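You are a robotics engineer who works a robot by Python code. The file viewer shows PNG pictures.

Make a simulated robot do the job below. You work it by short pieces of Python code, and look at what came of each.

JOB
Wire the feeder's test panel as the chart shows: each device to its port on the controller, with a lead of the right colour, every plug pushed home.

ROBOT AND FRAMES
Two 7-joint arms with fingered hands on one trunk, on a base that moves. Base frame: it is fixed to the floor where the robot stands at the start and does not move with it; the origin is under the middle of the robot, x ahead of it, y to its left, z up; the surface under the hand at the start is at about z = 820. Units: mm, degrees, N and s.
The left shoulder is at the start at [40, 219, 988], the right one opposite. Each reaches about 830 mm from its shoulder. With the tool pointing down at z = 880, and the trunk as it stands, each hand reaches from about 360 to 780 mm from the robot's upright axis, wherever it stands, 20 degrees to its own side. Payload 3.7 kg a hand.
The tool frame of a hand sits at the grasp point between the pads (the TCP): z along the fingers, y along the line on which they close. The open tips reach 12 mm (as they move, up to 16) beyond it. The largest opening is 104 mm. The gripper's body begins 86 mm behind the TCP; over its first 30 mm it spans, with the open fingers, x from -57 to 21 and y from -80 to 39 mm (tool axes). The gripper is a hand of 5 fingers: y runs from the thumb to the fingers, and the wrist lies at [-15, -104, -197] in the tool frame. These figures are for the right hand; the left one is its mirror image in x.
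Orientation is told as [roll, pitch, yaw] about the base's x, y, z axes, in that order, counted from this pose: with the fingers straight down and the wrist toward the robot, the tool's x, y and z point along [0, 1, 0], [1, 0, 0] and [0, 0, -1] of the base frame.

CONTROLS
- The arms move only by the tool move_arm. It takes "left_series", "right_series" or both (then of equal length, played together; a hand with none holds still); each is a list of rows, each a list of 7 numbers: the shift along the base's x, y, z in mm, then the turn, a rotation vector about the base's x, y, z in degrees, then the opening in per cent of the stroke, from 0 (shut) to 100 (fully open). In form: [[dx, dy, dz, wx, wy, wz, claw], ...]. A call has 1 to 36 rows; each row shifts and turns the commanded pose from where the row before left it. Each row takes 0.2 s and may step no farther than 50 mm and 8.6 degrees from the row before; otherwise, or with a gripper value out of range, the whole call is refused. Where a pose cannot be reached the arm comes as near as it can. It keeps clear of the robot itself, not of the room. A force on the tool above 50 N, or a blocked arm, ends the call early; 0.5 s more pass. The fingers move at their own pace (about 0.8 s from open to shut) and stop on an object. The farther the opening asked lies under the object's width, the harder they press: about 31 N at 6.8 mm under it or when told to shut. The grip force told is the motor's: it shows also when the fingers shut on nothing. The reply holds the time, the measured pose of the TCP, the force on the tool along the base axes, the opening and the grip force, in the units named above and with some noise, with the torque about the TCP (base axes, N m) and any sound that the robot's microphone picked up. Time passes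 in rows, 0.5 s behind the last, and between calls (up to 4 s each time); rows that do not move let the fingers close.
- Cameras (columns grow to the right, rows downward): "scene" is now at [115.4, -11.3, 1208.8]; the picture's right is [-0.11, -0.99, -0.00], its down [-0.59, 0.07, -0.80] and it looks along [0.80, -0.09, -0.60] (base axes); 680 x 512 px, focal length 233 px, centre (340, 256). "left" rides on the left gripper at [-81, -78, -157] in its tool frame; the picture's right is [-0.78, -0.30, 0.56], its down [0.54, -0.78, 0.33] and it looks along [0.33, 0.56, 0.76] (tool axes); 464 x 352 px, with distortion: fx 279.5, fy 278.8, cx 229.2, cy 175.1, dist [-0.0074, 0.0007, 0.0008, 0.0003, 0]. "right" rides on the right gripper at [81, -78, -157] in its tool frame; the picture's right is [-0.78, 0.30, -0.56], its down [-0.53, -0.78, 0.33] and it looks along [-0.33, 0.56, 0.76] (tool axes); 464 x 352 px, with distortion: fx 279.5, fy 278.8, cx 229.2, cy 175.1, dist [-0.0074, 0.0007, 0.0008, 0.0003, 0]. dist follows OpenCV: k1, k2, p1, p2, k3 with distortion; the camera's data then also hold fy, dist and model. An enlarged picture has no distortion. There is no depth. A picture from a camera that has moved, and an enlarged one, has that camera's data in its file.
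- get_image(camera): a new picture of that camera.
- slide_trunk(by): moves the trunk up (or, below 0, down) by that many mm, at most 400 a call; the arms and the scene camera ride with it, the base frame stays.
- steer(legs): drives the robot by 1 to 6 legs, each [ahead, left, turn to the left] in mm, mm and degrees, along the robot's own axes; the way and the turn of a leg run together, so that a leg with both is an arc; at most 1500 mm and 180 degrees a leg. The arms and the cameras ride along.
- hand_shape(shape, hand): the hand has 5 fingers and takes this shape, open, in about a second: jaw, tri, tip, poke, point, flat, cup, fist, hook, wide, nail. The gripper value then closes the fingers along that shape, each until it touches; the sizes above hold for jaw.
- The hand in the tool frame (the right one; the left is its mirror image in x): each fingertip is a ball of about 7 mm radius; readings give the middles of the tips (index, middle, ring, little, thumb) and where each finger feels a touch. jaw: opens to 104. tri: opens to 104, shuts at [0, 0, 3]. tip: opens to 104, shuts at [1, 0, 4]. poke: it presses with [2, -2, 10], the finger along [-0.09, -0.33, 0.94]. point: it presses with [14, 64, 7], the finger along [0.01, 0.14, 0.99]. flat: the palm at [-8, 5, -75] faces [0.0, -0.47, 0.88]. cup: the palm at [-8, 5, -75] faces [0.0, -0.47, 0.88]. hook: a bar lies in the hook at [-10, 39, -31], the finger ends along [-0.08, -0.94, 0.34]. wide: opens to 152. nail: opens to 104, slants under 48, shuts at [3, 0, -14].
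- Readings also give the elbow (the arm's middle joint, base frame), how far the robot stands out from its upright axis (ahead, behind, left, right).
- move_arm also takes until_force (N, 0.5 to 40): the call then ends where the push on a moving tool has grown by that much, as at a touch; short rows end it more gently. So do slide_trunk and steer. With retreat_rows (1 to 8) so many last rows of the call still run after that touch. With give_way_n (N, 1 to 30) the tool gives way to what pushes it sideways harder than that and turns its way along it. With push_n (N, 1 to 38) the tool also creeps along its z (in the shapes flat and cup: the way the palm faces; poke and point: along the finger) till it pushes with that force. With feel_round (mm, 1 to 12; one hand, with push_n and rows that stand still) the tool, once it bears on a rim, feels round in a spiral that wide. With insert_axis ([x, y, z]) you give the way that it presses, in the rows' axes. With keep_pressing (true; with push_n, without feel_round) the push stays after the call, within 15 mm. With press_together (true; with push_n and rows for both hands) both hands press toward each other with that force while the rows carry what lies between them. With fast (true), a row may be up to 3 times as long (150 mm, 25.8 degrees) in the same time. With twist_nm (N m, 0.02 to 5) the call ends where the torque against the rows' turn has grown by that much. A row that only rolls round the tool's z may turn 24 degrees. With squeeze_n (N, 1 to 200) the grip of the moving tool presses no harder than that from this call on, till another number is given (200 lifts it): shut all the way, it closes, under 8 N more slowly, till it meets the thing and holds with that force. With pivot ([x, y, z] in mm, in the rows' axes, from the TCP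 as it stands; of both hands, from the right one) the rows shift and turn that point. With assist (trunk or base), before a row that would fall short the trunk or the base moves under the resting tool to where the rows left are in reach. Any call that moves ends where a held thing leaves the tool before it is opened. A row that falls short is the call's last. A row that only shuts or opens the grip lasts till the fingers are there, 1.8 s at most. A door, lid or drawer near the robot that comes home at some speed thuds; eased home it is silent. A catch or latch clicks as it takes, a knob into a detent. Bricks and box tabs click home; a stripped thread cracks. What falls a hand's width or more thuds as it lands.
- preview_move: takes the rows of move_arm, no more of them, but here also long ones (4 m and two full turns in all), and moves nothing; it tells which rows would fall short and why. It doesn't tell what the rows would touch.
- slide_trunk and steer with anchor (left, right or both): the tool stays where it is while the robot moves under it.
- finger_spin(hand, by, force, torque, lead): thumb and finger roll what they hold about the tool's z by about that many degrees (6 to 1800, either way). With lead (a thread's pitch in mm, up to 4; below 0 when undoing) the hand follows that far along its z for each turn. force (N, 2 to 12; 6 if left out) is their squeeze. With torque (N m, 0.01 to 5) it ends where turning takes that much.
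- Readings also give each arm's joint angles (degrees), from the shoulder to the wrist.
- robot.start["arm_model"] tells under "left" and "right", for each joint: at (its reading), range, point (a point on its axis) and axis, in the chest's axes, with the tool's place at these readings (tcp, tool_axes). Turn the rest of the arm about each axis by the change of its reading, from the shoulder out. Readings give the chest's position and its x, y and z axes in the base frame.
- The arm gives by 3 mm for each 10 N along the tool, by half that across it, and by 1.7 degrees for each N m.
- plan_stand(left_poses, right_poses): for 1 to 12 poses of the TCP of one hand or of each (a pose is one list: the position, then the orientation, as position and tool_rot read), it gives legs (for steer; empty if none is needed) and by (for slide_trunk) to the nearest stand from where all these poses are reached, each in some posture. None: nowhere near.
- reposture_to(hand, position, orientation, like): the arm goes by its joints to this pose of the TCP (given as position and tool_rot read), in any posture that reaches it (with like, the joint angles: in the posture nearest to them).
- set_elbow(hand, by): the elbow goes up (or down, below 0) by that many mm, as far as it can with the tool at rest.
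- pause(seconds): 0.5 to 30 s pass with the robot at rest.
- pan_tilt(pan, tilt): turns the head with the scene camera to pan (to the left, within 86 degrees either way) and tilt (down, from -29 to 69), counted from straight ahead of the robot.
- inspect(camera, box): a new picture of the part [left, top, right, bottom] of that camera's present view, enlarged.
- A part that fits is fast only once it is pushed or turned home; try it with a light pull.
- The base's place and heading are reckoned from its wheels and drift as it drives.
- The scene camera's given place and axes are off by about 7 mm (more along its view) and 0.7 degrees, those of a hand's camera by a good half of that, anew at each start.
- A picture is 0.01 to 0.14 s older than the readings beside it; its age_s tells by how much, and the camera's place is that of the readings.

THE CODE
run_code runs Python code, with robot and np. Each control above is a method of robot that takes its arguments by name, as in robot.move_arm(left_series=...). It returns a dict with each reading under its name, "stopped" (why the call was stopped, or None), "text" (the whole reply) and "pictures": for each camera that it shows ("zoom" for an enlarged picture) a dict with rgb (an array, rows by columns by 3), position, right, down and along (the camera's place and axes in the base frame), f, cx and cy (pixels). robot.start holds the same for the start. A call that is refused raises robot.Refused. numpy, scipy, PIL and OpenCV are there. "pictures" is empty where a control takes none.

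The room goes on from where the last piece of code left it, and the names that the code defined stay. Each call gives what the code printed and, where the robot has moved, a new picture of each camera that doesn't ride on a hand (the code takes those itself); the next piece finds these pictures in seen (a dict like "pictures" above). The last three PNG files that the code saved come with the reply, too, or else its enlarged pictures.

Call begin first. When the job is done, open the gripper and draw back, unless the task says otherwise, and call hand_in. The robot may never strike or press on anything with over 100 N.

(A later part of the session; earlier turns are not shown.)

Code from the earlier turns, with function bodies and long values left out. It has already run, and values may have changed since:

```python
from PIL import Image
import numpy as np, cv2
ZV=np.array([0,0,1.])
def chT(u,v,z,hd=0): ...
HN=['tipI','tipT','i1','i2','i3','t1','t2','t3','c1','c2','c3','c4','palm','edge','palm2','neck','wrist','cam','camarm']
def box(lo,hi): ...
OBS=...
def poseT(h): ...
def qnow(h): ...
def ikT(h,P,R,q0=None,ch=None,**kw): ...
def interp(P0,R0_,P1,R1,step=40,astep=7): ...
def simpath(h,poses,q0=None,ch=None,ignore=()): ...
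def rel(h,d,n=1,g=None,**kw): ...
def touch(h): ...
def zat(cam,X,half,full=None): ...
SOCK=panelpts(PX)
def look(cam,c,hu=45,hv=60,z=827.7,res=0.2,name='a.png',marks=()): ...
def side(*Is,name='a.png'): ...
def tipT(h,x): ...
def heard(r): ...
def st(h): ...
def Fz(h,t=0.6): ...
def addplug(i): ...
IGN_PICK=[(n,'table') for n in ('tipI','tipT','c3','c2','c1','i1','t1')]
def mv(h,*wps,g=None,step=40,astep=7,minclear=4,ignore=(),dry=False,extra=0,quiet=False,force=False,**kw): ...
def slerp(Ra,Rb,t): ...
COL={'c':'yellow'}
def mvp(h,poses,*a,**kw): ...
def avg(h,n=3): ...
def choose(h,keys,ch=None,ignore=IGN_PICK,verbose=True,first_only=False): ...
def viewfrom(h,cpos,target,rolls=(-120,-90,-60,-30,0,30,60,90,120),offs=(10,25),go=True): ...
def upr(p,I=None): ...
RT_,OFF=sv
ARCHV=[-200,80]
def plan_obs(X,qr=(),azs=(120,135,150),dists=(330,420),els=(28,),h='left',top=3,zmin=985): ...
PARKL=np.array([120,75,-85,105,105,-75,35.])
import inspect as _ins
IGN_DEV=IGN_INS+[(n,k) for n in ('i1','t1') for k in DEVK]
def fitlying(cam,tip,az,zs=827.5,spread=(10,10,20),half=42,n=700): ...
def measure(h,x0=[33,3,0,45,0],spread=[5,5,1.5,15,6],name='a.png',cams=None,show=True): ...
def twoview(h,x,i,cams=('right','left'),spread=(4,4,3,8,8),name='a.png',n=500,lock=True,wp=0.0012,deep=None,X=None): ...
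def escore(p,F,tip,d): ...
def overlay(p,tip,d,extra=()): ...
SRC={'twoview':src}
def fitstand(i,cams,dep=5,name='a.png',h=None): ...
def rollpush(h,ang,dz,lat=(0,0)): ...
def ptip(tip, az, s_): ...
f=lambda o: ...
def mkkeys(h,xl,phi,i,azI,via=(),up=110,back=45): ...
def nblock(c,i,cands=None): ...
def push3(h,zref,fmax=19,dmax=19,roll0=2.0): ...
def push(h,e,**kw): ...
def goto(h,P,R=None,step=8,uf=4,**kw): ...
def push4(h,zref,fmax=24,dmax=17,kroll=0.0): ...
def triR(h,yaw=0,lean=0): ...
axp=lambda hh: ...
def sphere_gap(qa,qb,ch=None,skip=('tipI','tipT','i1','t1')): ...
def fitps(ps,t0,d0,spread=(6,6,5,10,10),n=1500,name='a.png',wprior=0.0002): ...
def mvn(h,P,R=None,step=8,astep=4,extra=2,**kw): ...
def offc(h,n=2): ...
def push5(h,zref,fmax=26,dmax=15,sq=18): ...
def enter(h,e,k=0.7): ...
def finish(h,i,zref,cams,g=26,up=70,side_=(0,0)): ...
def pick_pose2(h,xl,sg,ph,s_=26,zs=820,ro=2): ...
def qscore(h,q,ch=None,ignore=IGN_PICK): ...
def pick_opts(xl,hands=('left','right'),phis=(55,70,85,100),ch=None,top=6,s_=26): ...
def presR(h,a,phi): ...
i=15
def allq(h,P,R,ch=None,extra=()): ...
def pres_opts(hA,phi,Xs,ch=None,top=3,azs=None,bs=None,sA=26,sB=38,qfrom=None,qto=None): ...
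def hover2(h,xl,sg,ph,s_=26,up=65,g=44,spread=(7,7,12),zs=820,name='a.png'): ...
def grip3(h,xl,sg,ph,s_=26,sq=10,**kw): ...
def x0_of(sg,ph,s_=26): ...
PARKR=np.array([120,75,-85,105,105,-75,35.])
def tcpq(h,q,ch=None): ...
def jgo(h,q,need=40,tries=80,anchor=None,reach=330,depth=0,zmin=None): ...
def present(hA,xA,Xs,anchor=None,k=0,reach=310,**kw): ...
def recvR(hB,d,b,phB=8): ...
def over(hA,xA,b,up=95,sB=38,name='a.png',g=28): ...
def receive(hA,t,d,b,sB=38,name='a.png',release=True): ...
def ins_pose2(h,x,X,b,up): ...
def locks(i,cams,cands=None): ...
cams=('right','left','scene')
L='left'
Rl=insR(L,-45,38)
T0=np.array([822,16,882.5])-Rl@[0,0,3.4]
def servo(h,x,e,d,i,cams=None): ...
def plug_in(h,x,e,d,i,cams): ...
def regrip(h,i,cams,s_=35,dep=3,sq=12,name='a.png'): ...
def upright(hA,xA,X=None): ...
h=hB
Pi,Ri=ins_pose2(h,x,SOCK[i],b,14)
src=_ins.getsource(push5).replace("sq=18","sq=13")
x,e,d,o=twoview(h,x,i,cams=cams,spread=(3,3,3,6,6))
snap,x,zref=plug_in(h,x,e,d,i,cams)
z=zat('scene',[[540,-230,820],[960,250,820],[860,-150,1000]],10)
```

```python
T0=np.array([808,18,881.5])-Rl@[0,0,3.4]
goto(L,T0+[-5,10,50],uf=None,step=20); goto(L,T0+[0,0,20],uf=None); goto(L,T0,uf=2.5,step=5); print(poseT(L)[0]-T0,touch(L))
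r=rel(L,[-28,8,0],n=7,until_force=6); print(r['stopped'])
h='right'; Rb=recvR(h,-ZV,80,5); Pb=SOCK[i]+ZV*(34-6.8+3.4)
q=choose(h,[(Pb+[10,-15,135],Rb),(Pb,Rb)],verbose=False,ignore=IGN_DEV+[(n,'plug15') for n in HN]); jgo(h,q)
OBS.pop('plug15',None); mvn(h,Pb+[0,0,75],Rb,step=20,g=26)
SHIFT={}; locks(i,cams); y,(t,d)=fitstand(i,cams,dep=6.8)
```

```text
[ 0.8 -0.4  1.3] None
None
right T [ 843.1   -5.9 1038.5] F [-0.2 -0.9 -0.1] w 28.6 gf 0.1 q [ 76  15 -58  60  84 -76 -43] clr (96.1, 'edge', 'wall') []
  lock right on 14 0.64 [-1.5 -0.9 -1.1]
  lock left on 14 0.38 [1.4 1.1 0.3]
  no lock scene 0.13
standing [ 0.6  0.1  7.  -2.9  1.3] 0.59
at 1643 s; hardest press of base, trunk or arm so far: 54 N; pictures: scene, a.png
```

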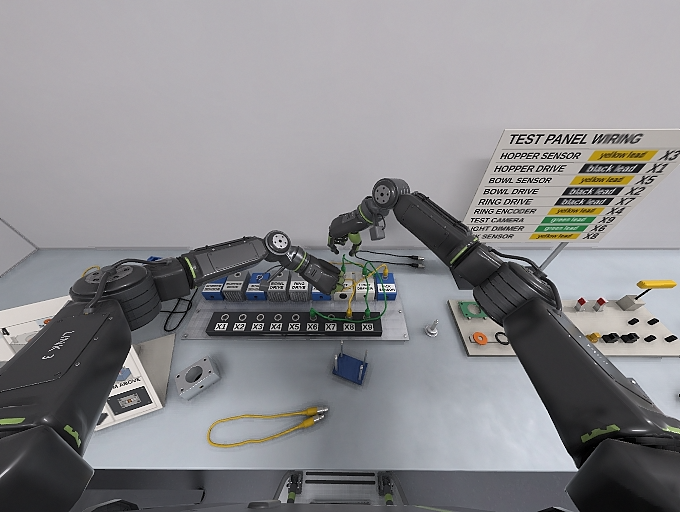

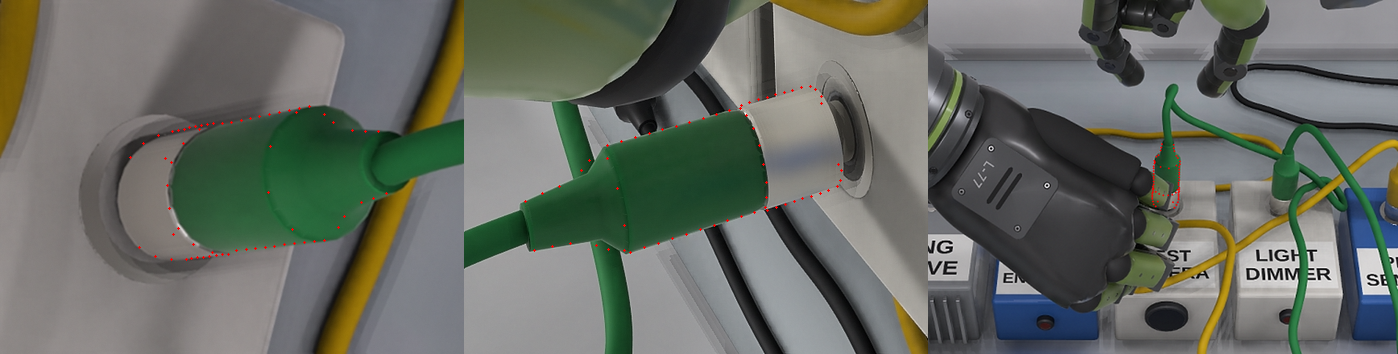

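```python
sh=SHIFT[('right',i)]*[1,1,0]; Pn=t-d*34-Rb@[0.5,0,3.4]-sh
goto(h,Pn+[0,0,30],uf=None,step=15); goto(h,Pn,uf=None,step=6)
r=rel(h,[0,0,0],g=0,n=5,squeeze_n=4); oc=offc(h); print(r[h+'_grip_width'],oc)
if oc is not None and abs(oc[0])<3.2:
    zref=poseT(h)[0][2]+7; snap=push5(h,zref,fmax=16); print(snap)
    y,(t,d)=fitstand(i,cams,dep=10,h=h)
```

```text
4.6 [10.6  0.   0.4]
at 1651 s; hardest press of base, trunk or arm so far: 54 N; pictures: scene
```

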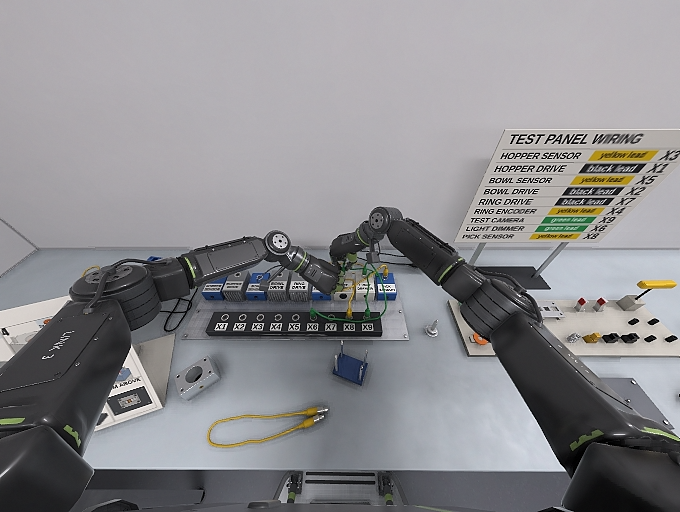

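```python
rel(h,[0,0,0],g=24); rel(h,[0,0,0],n=2); print(poseT(h)[0],Pn)
y,(t,d)=fitstand(i,('right','left'),dep=7,h=h); P_,R_=poseT(h); print(R_.T@(t-d*34-P_))
```

```text
[838.3   8.9 903.2] [837.    8.9 902.6]
standing [-0.5  0.   7.6  7.2  0.4] 0.57
[ 9.  -1.9  4. ]
at 1657 s; hardest press of base, trunk or arm so far: 54 N; pictures: scene, a.png
```

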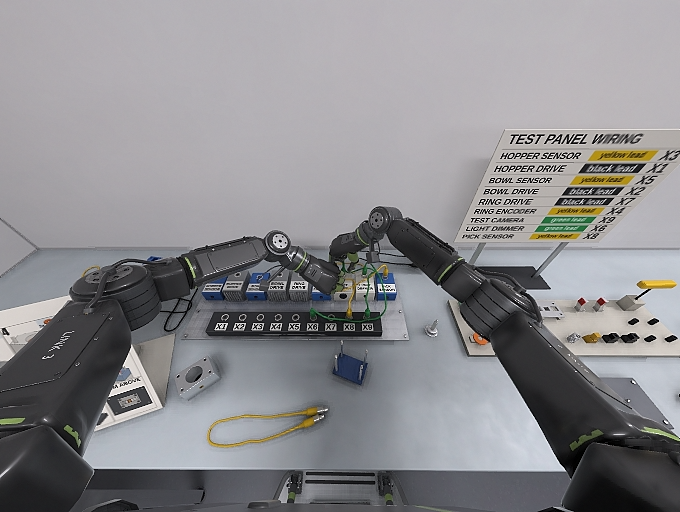

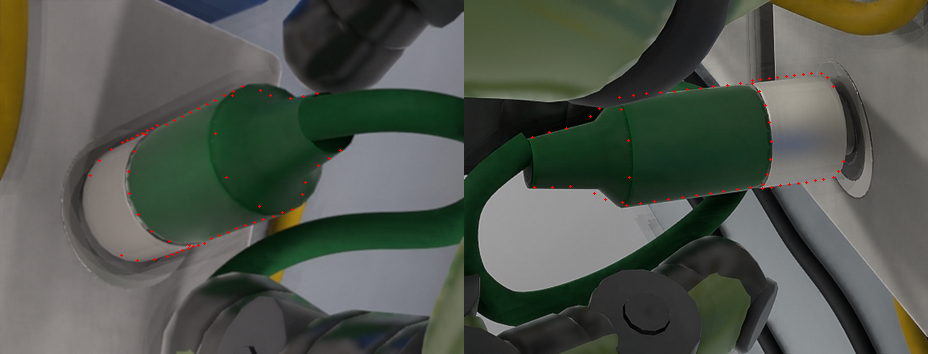

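```python
Pn=P_+R_@[7.6,-1.5,0.5]; goto(h,Pn,uf=None,step=4)
r=rel(h,[0,0,0],g=0,n=5,squeeze_n=4); oc=offc(h); print(r[h+'_grip_width'],oc)
if oc is not None and abs(oc[0])<3.5:
    rel(h,[0,0,0],g=0,n=2,squeeze_n=10); rel(h,[3.2,0,-0.5],n=3); rel(h,[0,0,0],n=1); print(offc(h,1))
    zref=poseT(h)[0][2]+7.4; snap=push5(h,zref,fmax=16); print(snap)
    y,(t,d)=fitstand(i,('right','left'),dep=10,h=h)
```

```text
6.5 [-0.3  0.  -2.4]
[-1.3 -0.   1.6]
  push 6.0 F [0.8 1.9 6.7] [] w 5.7 13.0 x 2.9 0.2 tx [1.6, 0.7] 
  push 6.4 F [-0.2  0.9 10.4] [] w 5.6 12.9 x 2.9 0.2 tx [2.1, 1.1] 
  push 8.2 F [-0.9 -0.1 10.2] [] w 5.7 13.2 x 2.9 0.2 tx [1.6, 0.7] 
  push 8.9 F [-0.6 -1.5 10.7] [] w 5.7 13.3 x 2.9 0.2 tx [2.3, 0.2] 
  push 10.7 F [ 0.1  0.1 11.7] ['heard: snap'] w 5.7 13.2 x 2.9 0.2 tx [1.6, 0.5] 
True
standing [-0.2  0.7  9.3  6.3  0.8] 0.55
at 1676 s; hardest press of base, trunk or arm so far: 54 N; pictures: scene, a.png
```

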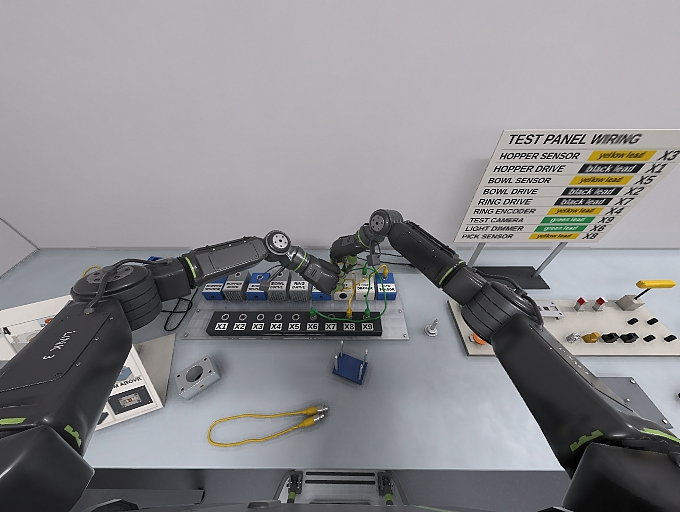

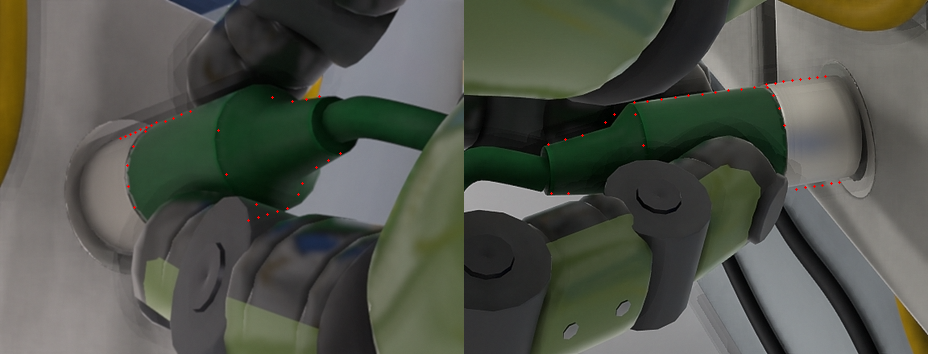

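```python
def finish(h,i,zref,cams,g=26,up=70,side_=(0,0),fmax=15,name='a.png'):
    F=Fz(h,.5); snd=[]
    for k in range(6):
        if F[2]>fmax: break
        r=rollpush(h,0,1.4); F=RT_.T@np.array(r[h+'_wrist_force']); snd+=heard(r)
    print('  seat %.1f'%(zref-poseT(h)[0][2]),F,snd)
    r=rel(h,[0,0,float(np.clip((F[2]-5)/2.6,0,4))],n=2); r2=rel(h,[0,0,0],g=g); r3=rel(h,[side_[0],side_[1],up],n=max(3,int(up/12))); addplug(i); print('  sounds',heard(r),heard(r2),heard(r3))
    return fitstand(i,cams,dep=10,name=name)[0]
rel(h,[2.5,0,0],n=2); finish(h,i,zref,('right','left'),up=90)
```

```text
seat 11.4 [-0.6 -0.1 15.5] []
  sounds [] [] []
standing [-0.   0.2 10.3  3.1 -1. ] 0.53
at 1685 s; hardest press of base, trunk or arm so far: 54 N; pictures: scene, a.png
```

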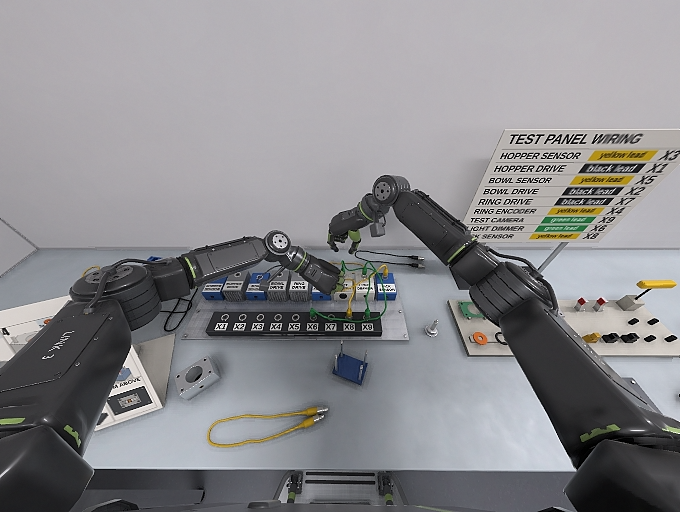

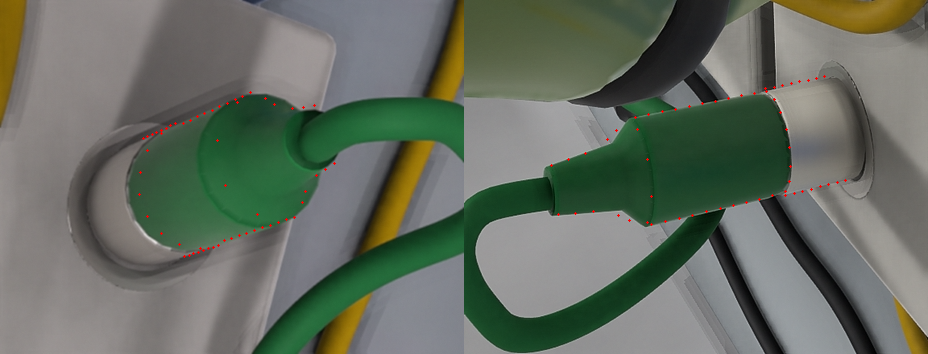

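```python
r=rel(L,[-8,8,30],n=6,until_force=5); r=rel(L,[-30,70,70],n=4)
rel('right',[-20,-20,70],n=4); jgo('right',PARKR); jgo('left',PARKL)
p,im,us,vs=look('scene',[930,-30],hu=85,hv=300,res=0.5,name='a.png')
z=zat('scene',[[540,-230,820],[960,250,820],[860,-150,1000]],10); Image.fromarray(z['rgb']).resize((1190,896),Image.LANCZOS).save('b.png')
```

```text
right T [ 688.2 -276.9 1262.3] F [-0.2  0.2  0. ] w 26.9 gf 0.1 q [117  74 -80 105 104 -76  35] clr (117.3, 'i2', 'chart') []
left T [ 686.1  307.  1257.9] F [-0.2 -0.  -0.1] w 0.0 gf 2.8 q [119  75 -84 105 105 -75  35] clr (225.7, 'fore', 'sign') []
at 1697 s; hardest press of base, trunk or arm so far: 54 N; pictures: scene, a.png, b.png
```

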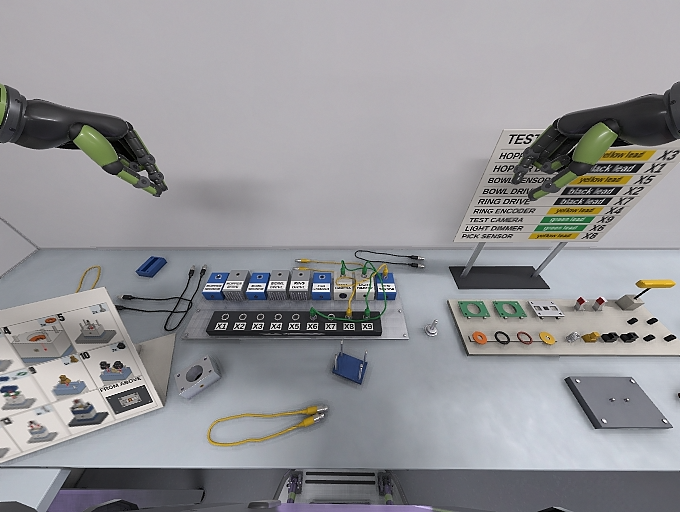

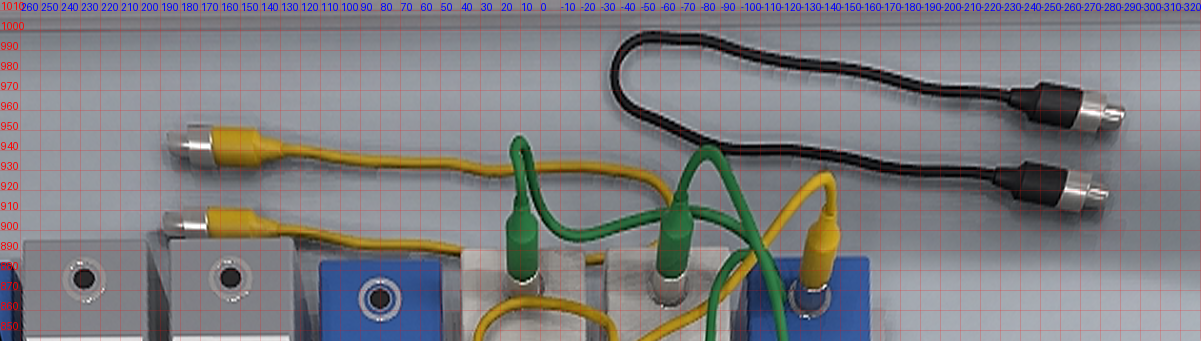

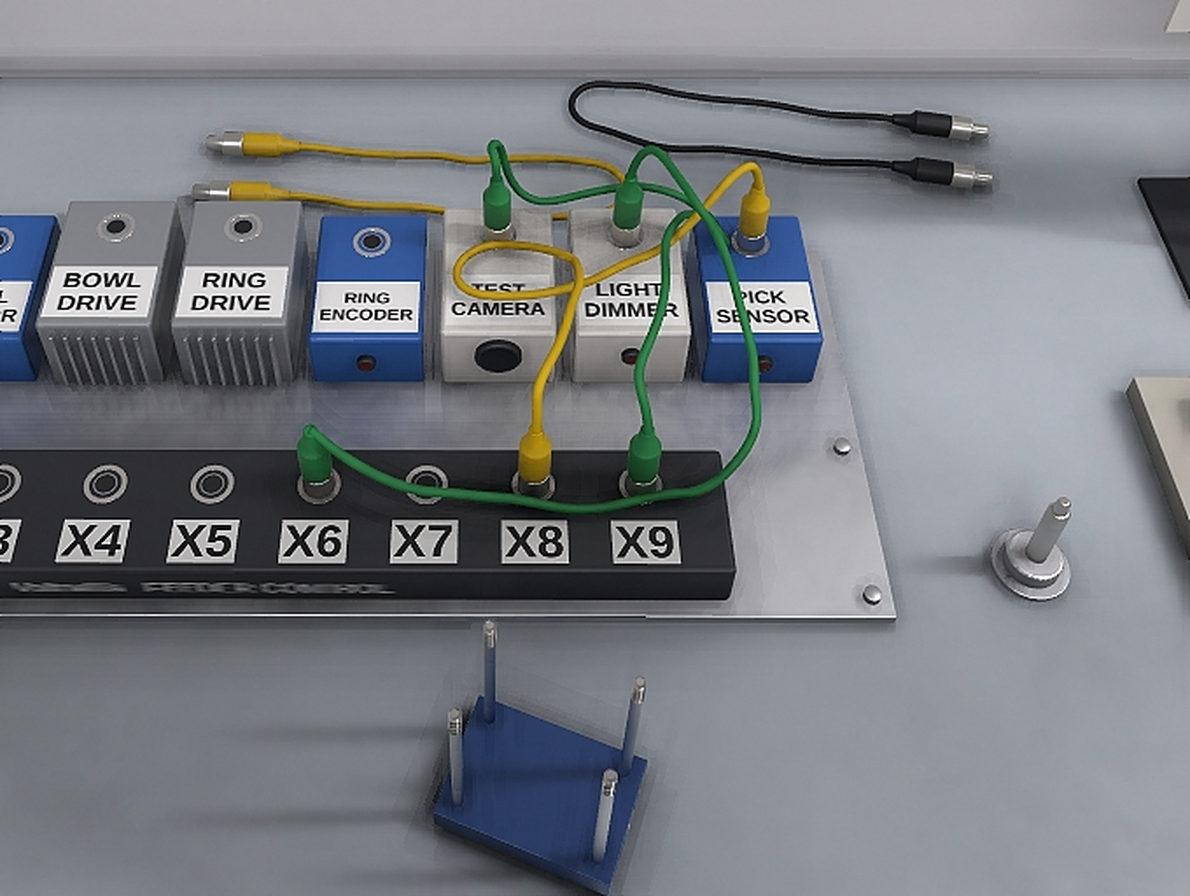

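```python
OBS['wall']=(np.array([1059.,0,1250]),np.array([56.,2000,1250]),np.eye(3))
COL['c']='yellow'
xr,o1=fitlying('scene',[943,190],88); xf,o2=fitlying('scene',[903,192],88,spread=(5,6,8)); side(o1,o2)
for ch in (None,chT(280,90,1230)):
    for xx in (xr,xf): print(None if ch is None else ch[0],xx); pick_opts(xx,hands=('left',),phis=(60,75,90),top=2,ch=ch,s_=27)
```

```text
lying [943.9 184.7  86.3] 0.8
lying [908.  186.4  81.5] 0.5
None [943.9 184.7  86.3]
96 ('left', -1, 90) [ 66   7 -68  28  50 -44  22] 26 (11.7, 'i2', 'wall')
91 ('left', -1, 75) [ 66  10 -64  24  72 -40   7] 22 (10.9, 'i2', 'wall')
None [908.  186.4  81.5]
88 ('left', -1, 90) [ 62  19 -70  52  47 -49  29] 42 (0.3, 'tipT', 'plate')
88 ('left', -1, 75) [ 61  22 -68  47  69 -42  17] 45 (0.2, 'tipT', 'plate')
[ 280.   90. 1230.] [943.9 184.7  86.3]
98 ('left', -1, 90) [ 60   7 -64  46  33 -54  38] 30 (11.6, 'i2', 'wall')
92 ('left', -1, 75) [ 51   6 -38  47  33 -52  23] 29 (10.8, 'i2', 'wall')
[ 280.   90. 1230.] [908.  186.4  81.5]
76 ('left', -1, 90) [ 47   8 -44  62  20 -63  28] 31 (0.3, 'tipT', 'plate')
68 ('left', -1, 75) [ 44  11 -37  62  34 -57  22] 34 (0.2, 'tipT', 'plate')
at 1697 s; hardest press of base, trunk or arm so far: 54 N; pictures: a.png
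```

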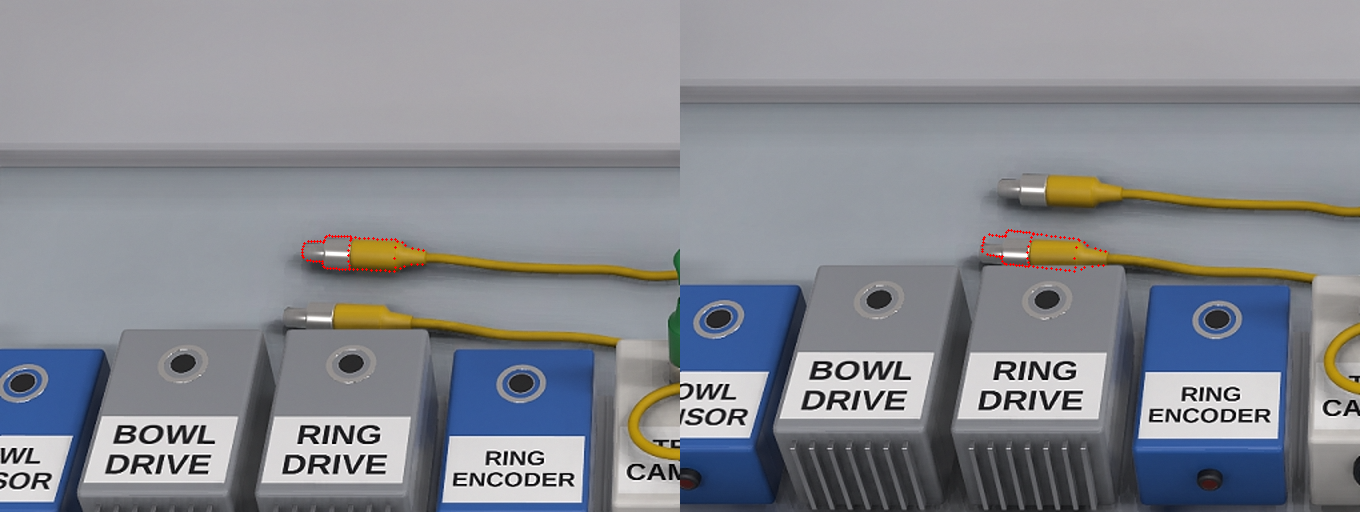

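```python
hA,sg,ph='left',-1,80; hB='right'; xf=np.array([903,187,85.]); ARCHV[1]=110
P,R=pick_pose2(hA,xf,sg,ph,27); q=choose(hA,[(P+[10,20,150],R),(P,R)]); jgo(hA,q)
P,R=pick_pose2(hA,xf,sg,ph,27); mv(hA,(P+[12,10,90],R),g=40,extra=2)
xl,o1=fitlying(hA,xf[:2],xf[2],spread=(7,7,10)); p,im,us,vs=look(hA,[910,150],hu=55,hv=65,res=0.2,name='b.png'); side(o1)
```

```text
choose 104 [ 82  30 -85  63  73 -53  34] -> [ 69  23 -88  52  67 -38  36] jm,j6,cl,dj (46, 38, 72, 6)
choose 104 [  90   30 -100   63   83  -46   36] -> [  75   23 -104   52   77  -32   39] jm,j6,cl,dj (43, 32, 85, 6)
left T [911.8 180.7 983.1] F [-0.1 -0.1  0.7] w 0.0 gf 3.2 q [ 80  31 -80  64  70 -55  34] clr (44.6, 'i2', 'wall') []
sim err 0.0 jm 50 dj 3 (40.7, 'i2', 'wall') [ 75  27 -82  59  68 -49  33]
left T [911.6 171.9 923.5] F [0.5 0.2 0. ] w 41.4 gf 0.1 q [ 74  28 -81  60  67 -49  34] clr (44.1, 'i2', 'wall') []
lying [903.1 189.8  87.1] 0.86
at 1701 s; hardest press of base, trunk or arm so far: 54 N; pictures: scene, b.png, a.png
```

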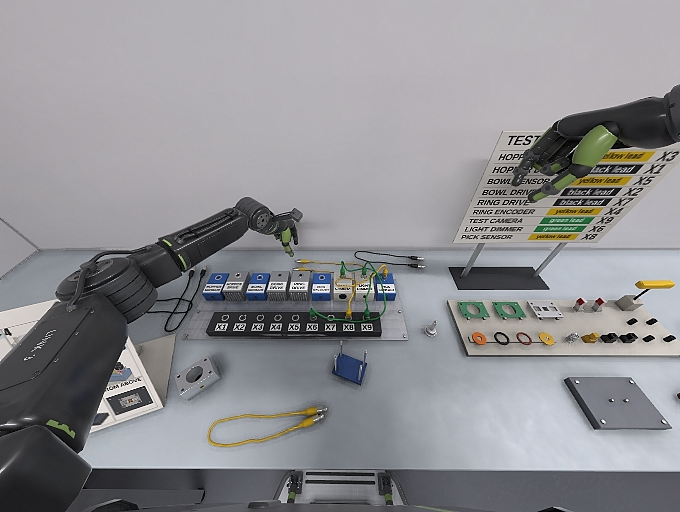

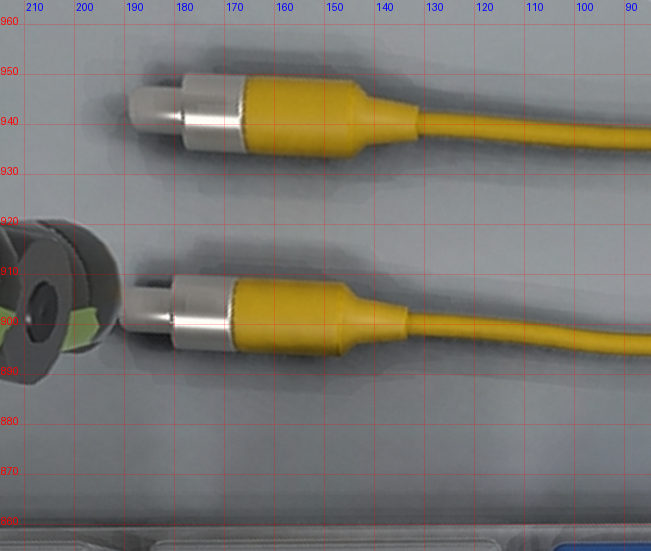

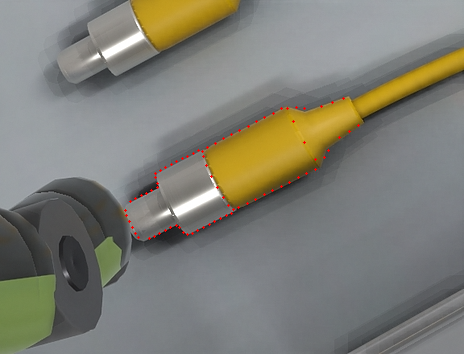

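```python
OBS['plate']=box([641,-172,820],[861,450,825.6])
w=grip3(hA,xl,sg,ph,s_=26,sq=12,minclear=-4); print(offc(hA))
Pa,Ra=poseT(hA); mv(hA,(Pa+[12,0,60],Ra),(Pa+[12,10,170],Ra),step=25,extra=1,ignore=IGN_PICK,minclear=-3)
xA,ov=measure(hA,x0=x0_of(sg,ph,26),cams=[hA,'scene'],name=None)
side(*ov,zat('scene',[[800,-100,820],[990,230,820],[900,150,1040]],10)['rgb'])
```

```text
down err [ 1.   0.2 -0.5] [[5.6, 16.9, 11.0], None, None, None, None] True F [0. 0. 2.]
  shut w 8.8 9.1 F [1.9 0.1 6.6] z 832.1 [[0.8, 9.8, 5.6], None, None, None, [-0.1, -6.0, 3.2]]
  lifted w 7.3 gf 5.1 tips [[-0.1, 12.6, 4.1], [0.6, -12.1, 3.2]] touch [[0.4, 8.2, 4.1], [-1.4, -6.6, 4.8]]
[-0.8  0.   0.7]
sim err 0.0 jm 48 dj 2 (19.1, 't1', 'dev4') [ 82  29 -79  63  70 -58  36]
left T [ 913.8  175.4 1009.2] F [-0.3  0.8  0.1] w 7.2 gf 5.3 q [ 81  30 -78  64  68 -59  37] clr (41.5, 'i2', 'wall') []
inhand [  20.9   -3.9    2.5 -105.     2.2] 1.28 w 7.2 gf 5.3
at 1715 s; hardest press of base, trunk or arm so far: 54 N; pictures: scene, a.png
```

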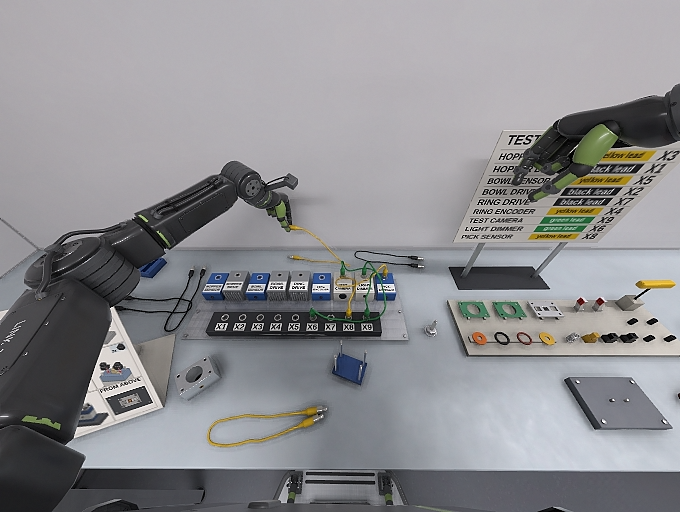

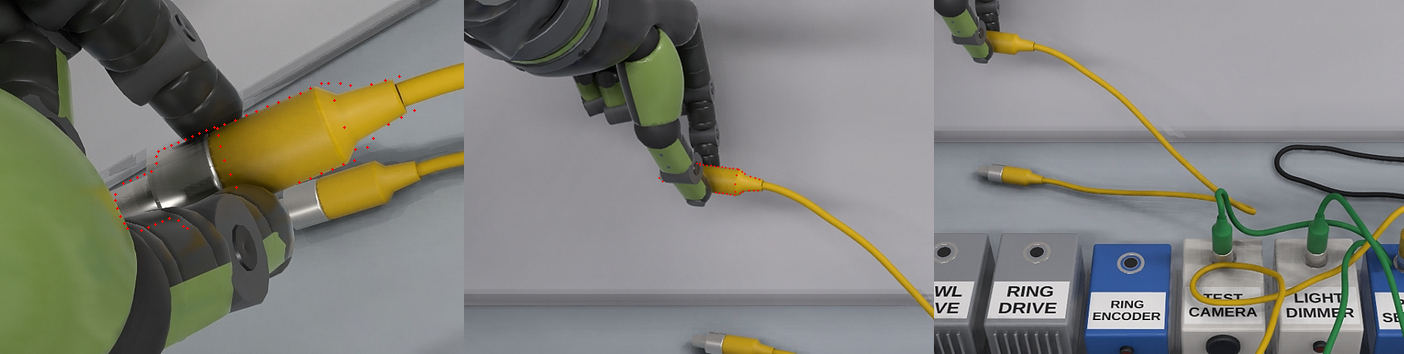

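```python
i=14; ARCHV[1]=60
o=present(hA,xA,[(800,120,1030),(770,110,1030)],anchor=np.array([940,100,830.]),reach=350,sA=24,sB=35)
xA,ov2=measure(hA,x0=list(xA),spread=[3,3,1.5,20,6],cams=[hA,'scene'],name=None)
if abs(tipT(hA,xA)[1][2])<0.985: xA,ov2=upright(hA,xA)
side(*ov2,zat('scene',[[700,-100,820],[990,230,820],[800,120,1120]],10)['rgb'],name='b.png')
b=o[3][1]; tA,dA=over(hA,xA,b,sB=35,up=105); print(tipT(hA,xA))
```

```text
302 [ 800.  120. 1030.] a -105 [ 31  14  -3  65 114 -69  11] b 60 [ 84   5 -73  72  69 -67   3] off 75 (25, 'c1', 'tipI')
301 [ 800.  120. 1030.] a -105 [ 31  14  -3  65 114 -69  11] b 80 [ 83   4 -69  64  83 -68 -27] off 85 (29, 'c1', 'tipI')
298 [ 770.  110. 1030.] a -105 [ 25  15  -4  75 115 -66  14] b 60 [ 83   9 -73  82  67 -69   9] off 75 (25, 'c1', 'tipI')
Traceback (most recent call last):
  File "code251", line 3, in present
    jgo(hA,o[2][4],anchor=anchor,reach=reach,zmin=min(poseT(hA)[0][2],o[2][2][2])-15); print(avg(hA,1)); return o
    ~~~^^^^^^^^^^^^^^^^^^^^^^^^^^^^^^^^^^^^^^^^^^^^^^^^^^^^^^^^^^^^^^^^^^^^^^^^^^^^^^
  File "code249", line 37, in jgo
    dv=ex(q); st(h)
  File "code249", line 6, in ex
    P,R,_,_=fkj(h,q); r=repost(h,T2B(ch[0]+ch[1]@P),RT_@ch[1]@R,q)
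                        ~~~~~~^^^^^^^^^^^^^^^^^^^^^^^^^^^^^^^^^^^^
  File "code14", line 5, in repost
    return upd(robot.reposture_to(hand=h,position=[float(x) for x in P],orientation=[float(x) for x in R2rpy(R)],**kw))
               ~~~~~~~~~~~~~~~~~~^^^^^^^^^^^^^^^^^^^^^^^^^^^^^^^^^^^^^^^^^^^^^^^^^^^^^^^^^^^^^^^^^^^^^^^^^^^^^^^^^^^^^
Refused: it found no way there; nothing moved
at 1715 s; hardest press of base, trunk or arm so far: 54 N; pictures: scene
```

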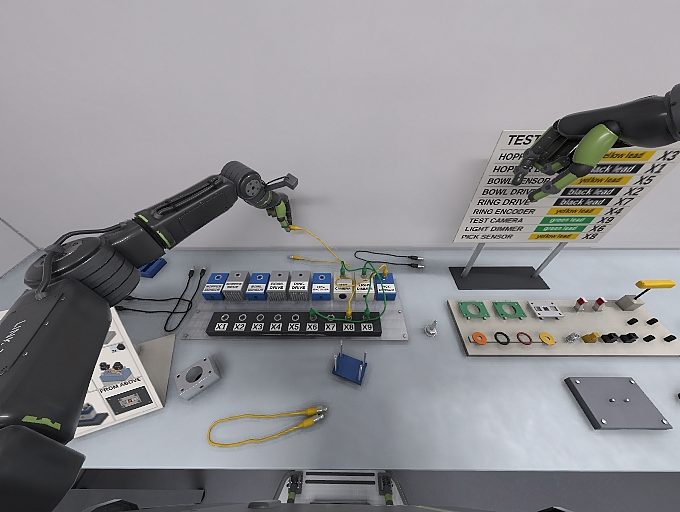

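```python
def present(hA,xA,Xs,anchor=None,reach=310,via=(),**kw):
    PO=pres_opts(hA,xA[3],Xs,qfrom=qnow(hA),top=0,**kw); seen=set(); cand=[]
    for o in PO:
        key=(tuple(o[1]),o[2][1])
        if key in seen: continue
        seen.add(key); P0_,R0_=poseT(hA); poses=[]; Pc,Rc=P0_,R0_; n=len(via)+1
        for k,v in enumerate(list(via)+[o[2][2]]):
            Rk=slerp(R0_,o[2][3],(k+1)/n); poses+=interp(Pc,Rc,np.array(v,float),Rk,25,6); Pc,Rc=np.array(v,float),Rk
        s=simpath(hA,poses)
        if s['err']<1.5 and s['jm']>=6 and s['dj']<30 and s['clear'][0]>25: cand.append((o[0]+min(s['jm'],20)+0.5*min(s['clear'][0],60)-0.3*len(poses),o,poses,s))
        if len(seen)>=8: break
    if cand:
        _,o,poses,s=max(cand,key=lambda t:t[0]); print('rows',o[1],'a',o[2][1],'b',o[3][1],'off',o[4],o[5],s); mvp(hA,poses,extra=2)
    else:
        o=PO[0]; print('joints',o[1],'a',o[2][1],'b',o[3][1],'off',o[4],o[5]); jgo(hA,o[2][4],anchor=anchor,reach=reach,zmin=min(poseT(hA)[0][2],o[2][2][2])-15)
    print(avg(hA,1)); return o
o=present(hA,xA,[(800,120,1040),(770,110,1040)],anchor=np.array([940,100,830.]),reach=350,sA=24,sB=35)
xA,ov2=measure(hA,x0=list(xA),spread=[3,3,1.5,20,6],cams=[hA,'scene'],name=None)
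if abs(tipT(hA,xA)[1][2])<0.985: xA,ov2=upright(hA,xA)
side(*ov2,zat('scene',[[700,-100,820],[990,230,820],[800,120,1120]],10)['rgb'],name='b.png')
b=o[3][1]; tA,dA=over(hA,xA,b,sB=35,up=105); print(tipT(hA,xA))
```

```text
rows [ 770.  110. 1040.] a -60 b 100 off 70 (25, 'c1', 'tipI') {'err': np.float64(0.0), 'jm': 34, 'dj': 8, 'clear': (38.7, 'fore', 'sign'), 'q': array([  4.,  18., -17., 110.,  11.,  -6., 107.])}
sim err 0.0 jm 34 dj 8 (38.7, 'fore', 'sign') [  4  18 -17 110  11  -6 107]
left T [ 767.1  114.1 1061.6] F [-0.   0.3  0. ] w 8.5 gf 5.4 q [  4  18 -17 111  14  -6 105] clr (47.8, 'fore', 'table') []
w 8.5 gf 5.4 tips [[-1.1, 13.3, 4.0], [-1.2, -12.0, 2.4]] touch [[-0.7, 7.5, 4.0], [-1.2, -5.8, 2.4]]
inhand [  20.9   -7.1    1.4 -110.2   -3.2] 1.24 w 8.5 gf 5.4
right T [ 772.8  106.8 1229.3] F [-0.3 -0.1 -0.6] w 28.3 gf 0.1 q [110   0 -87  41 133 -81 -55] clr (156.4, 'fore', 'wall') []
plug [ 772.3  112.7 1044.2] [ -0.  11. -99.] sc 0.69
(array([ 770.2,  110.3, 1040.9]), array([-0.1,  0. , -1. ]))
at 1727 s; hardest press of base, trunk or arm so far: 54 N; pictures: scene, b.png, a.png
```

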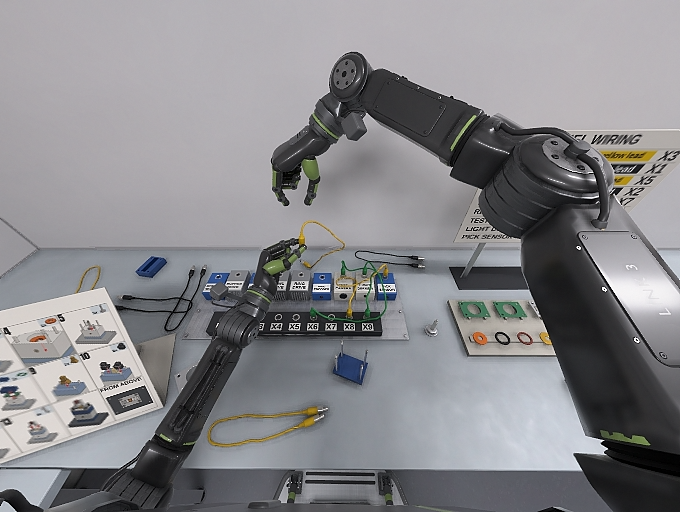

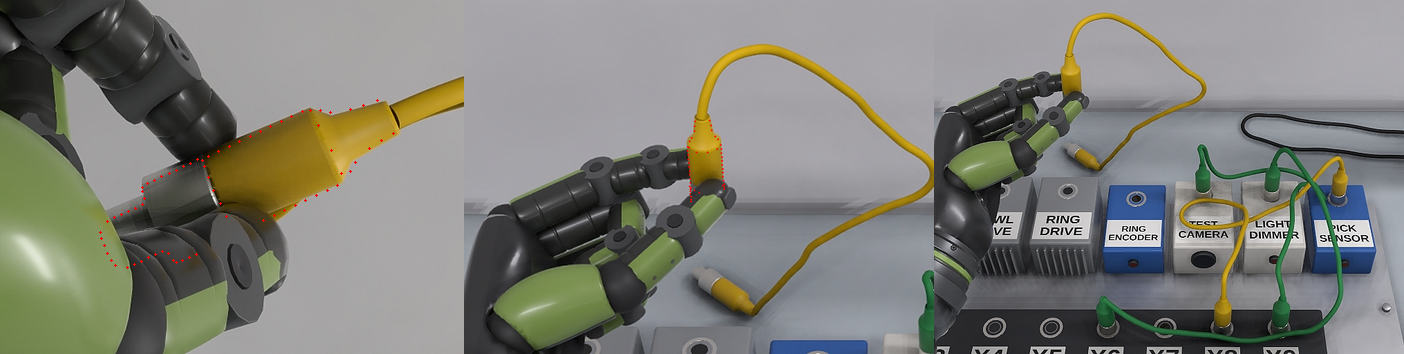

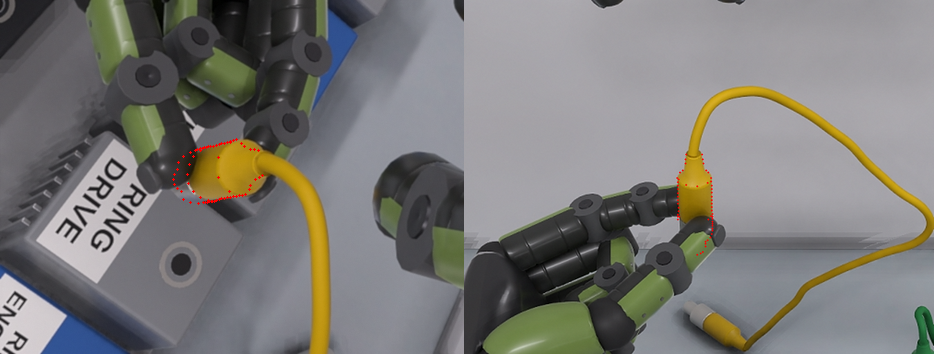

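```python
src=_ins.getsource(receive).replace("release=True)","b0=None)").replace("    mvn(hB,P-d*45,R,step=14,g=26); mvn(hB,P-d*15,R)\n","""    if b0 is not None:
        Rq=recvR(hB,d,b0); Pq=t-d*sB-Rq@C; mvn(hB,poseT(hB)[0],Rq,astep=7,g=26,extra=0); mvn(hB,Pq-d*45,Rq,step=14,extra=0); mvn(hB,Pq-d*17,Rq,extra=0)
    else: mvn(hB,P-d*45,R,step=14,g=26)
    mvn(hB,P-d*15,R)
"""); exec(src); SRC['receive']=src
tA_=(tA+tipT(hA,xA)[0])/2; dA_=dA+tipT(hA,xA)[1]; dA_/=np.linalg.norm(dA_)
x=receive(hA,tA,dA_,92,sB=34,b0=45)
```

```text
plug [ 773.8  114.3 1044. ] [ -1.  19. -98.] sc 0.75
  corr [ 0.1 -2.2 -0.2]
  try 0 w 7.3 off [ 2.6  0.  -0.7] w 6.9 gf 3.4 tips [[0.1, 12.5, 4.9], [0.5, -12.8, 3.9]] touch [[2.2, 8.1, 5.5], [1.0, -6.9, 3.5]]
  try 1 w 9.4 off [-0.7  0.  -0.2] w 9.4 gf 4.6 tips [[0.1, 11.9, 4.6], [0.0, -14.5, 2.9]] touch [[0.1, 7.1, 4.5], [-1.9, -9.2, 1.7]]
  held [-2.9  0.   0.6] w 11.1 gf 4.8 tips [[1.3, 12.5, 3.7], [-0.1, -14.0, 2.5]] touch [[-0.1, 7.1, 5.0], [-1.2, -8.6, 1.8]]
  alone w 10.1 gf 4.4 tips [[0.9, 11.5, 4.1], [-0.1, -14.0, 2.5]] touch [[0.1, 6.8, 5.0], [-2.0, -9.1, 3.1]]
inhand [40.4  6.1 -1.2 17.   5.9] 1.25 w 10.1 gf 4.4
at 1756 s; hardest press of base, trunk or arm so far: 54 N; pictures: scene, a.png
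```

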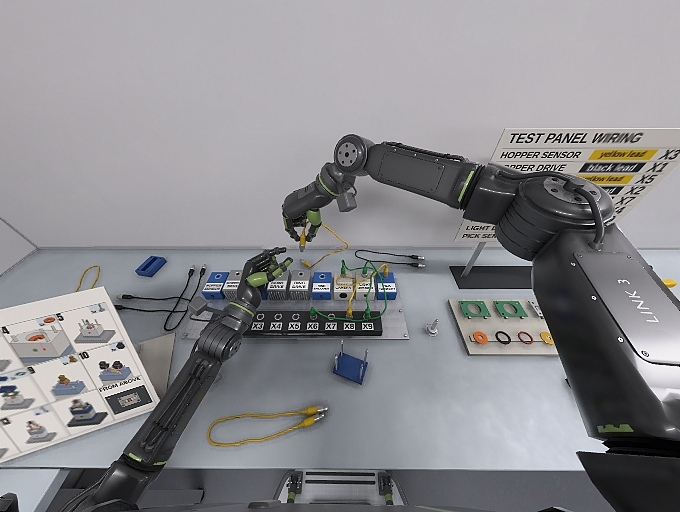

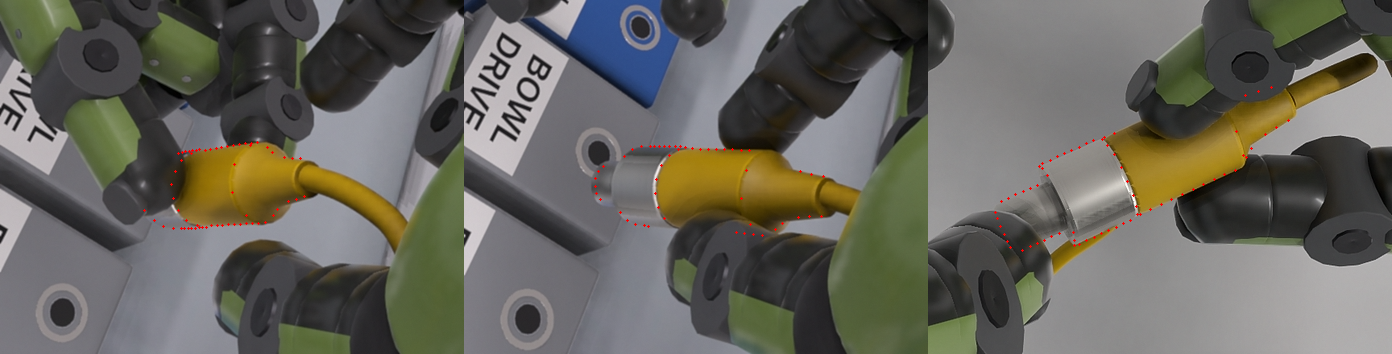

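```python
h=hB; print(offc(h,3)); b=75; Pi,Ri=ins_pose2(h,x,SOCK[i],b,14)
mvn(h,np.array([815,60,1050.]),Ri,step=20)
Pl_,Rl_=poseT(hA); rel(hA,[-20,60,30],n=3); st(hA)
qi=ikT(h,Pi,Ri)[0]; ob=plan_obs(SOCK[i],[qi,qnow(h)],azs=(95,110,125,140),dists=(330,400),els=(27,),h=hA,top=3)
for k in range(3):
    try: jgo(hA,ob[k][8]); break
    except Exception as ex_: print(k,ex_)
mvn(h,Pi+[0,0,60],Ri,step=20,ignore=IGN_DEV); SHIFT={}; cams=('right','left','scene'); locks(i,cams)
mvn(h,Pi,Ri,step=12,ignore=IGN_DEV)
x,e,d,o=twoview(h,x,i,cams=cams,spread=(3,3,3,6,6)); print(offc(h,2),avg(h,1))
```

```text
[-3.6  0.   1.4]
left T [ 727.3  210.7 1074.8] F [-1.3 -0.3 -0.9] w 23.4 gf 0.1 q [ -7  36  -8 118  21   0 114] clr (69.3, 'fore', 'sign') []
180 (140, 400, 27, 90, 8) [719.6 217.4 981.9] [ 67  71 -81 116  95 -27 -70] ((65.2, 'fore', 'sign'), 98) 999
180 (140, 400, 27, 90, 8) [719.6 217.4 981.9] [ 67  71 -81 116  95 -27 -70] ((65.2, 'fore', 'sign'), 98) 999
178 (140, 400, 27, 90, 25) [ 728.3  210.  1037. ] [ 47  75 -60 119 113 -17 -93] ((66.3, 'fore', 'sign'), 99) 999
via [ 22  84 -55 136  56 -22  12] [ 63.6 999. ]
left T [720.1 218.8 981.7] F [ 0.3 -0.1 -0.4] w 23.4 gf 0.0 q [ 64  72 -77 116  94 -29 -69] clr (65.4, 'fore', 'sign') []
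  lock right 0.62 [-0.3 -0.7 -0.2]
  lock left 0.55 [ 0.2 -0.3  0.7]
  lock scene 0.62 [-0.1  0.3 -0.1]
[('right', 0.49, [-0.2, -0.2, -0.1]), ('left', 0.57, [0.1, -0.6, 0.8]), ('scene', 0.35, [-0.1, 0.2, -0.1])] 
  tip-sock [-7.2  0.3 18.1] tilt [-5.9 -1.4] sc 0.59 x [39.3  1.5 -1.9 22.5  2.9]
[-3.8  0.   2.2] w 11.8 gf 4.6 tips [[0.7, 11.9, 3.8], [0.2, -13.7, 2.3]] touch [[0.2, 7.5, 4.8], [-1.9, -7.9, 3.1]]
at 1771 s; hardest press of base, trunk or arm so far: 54 N; pictures: scene, a.png
```

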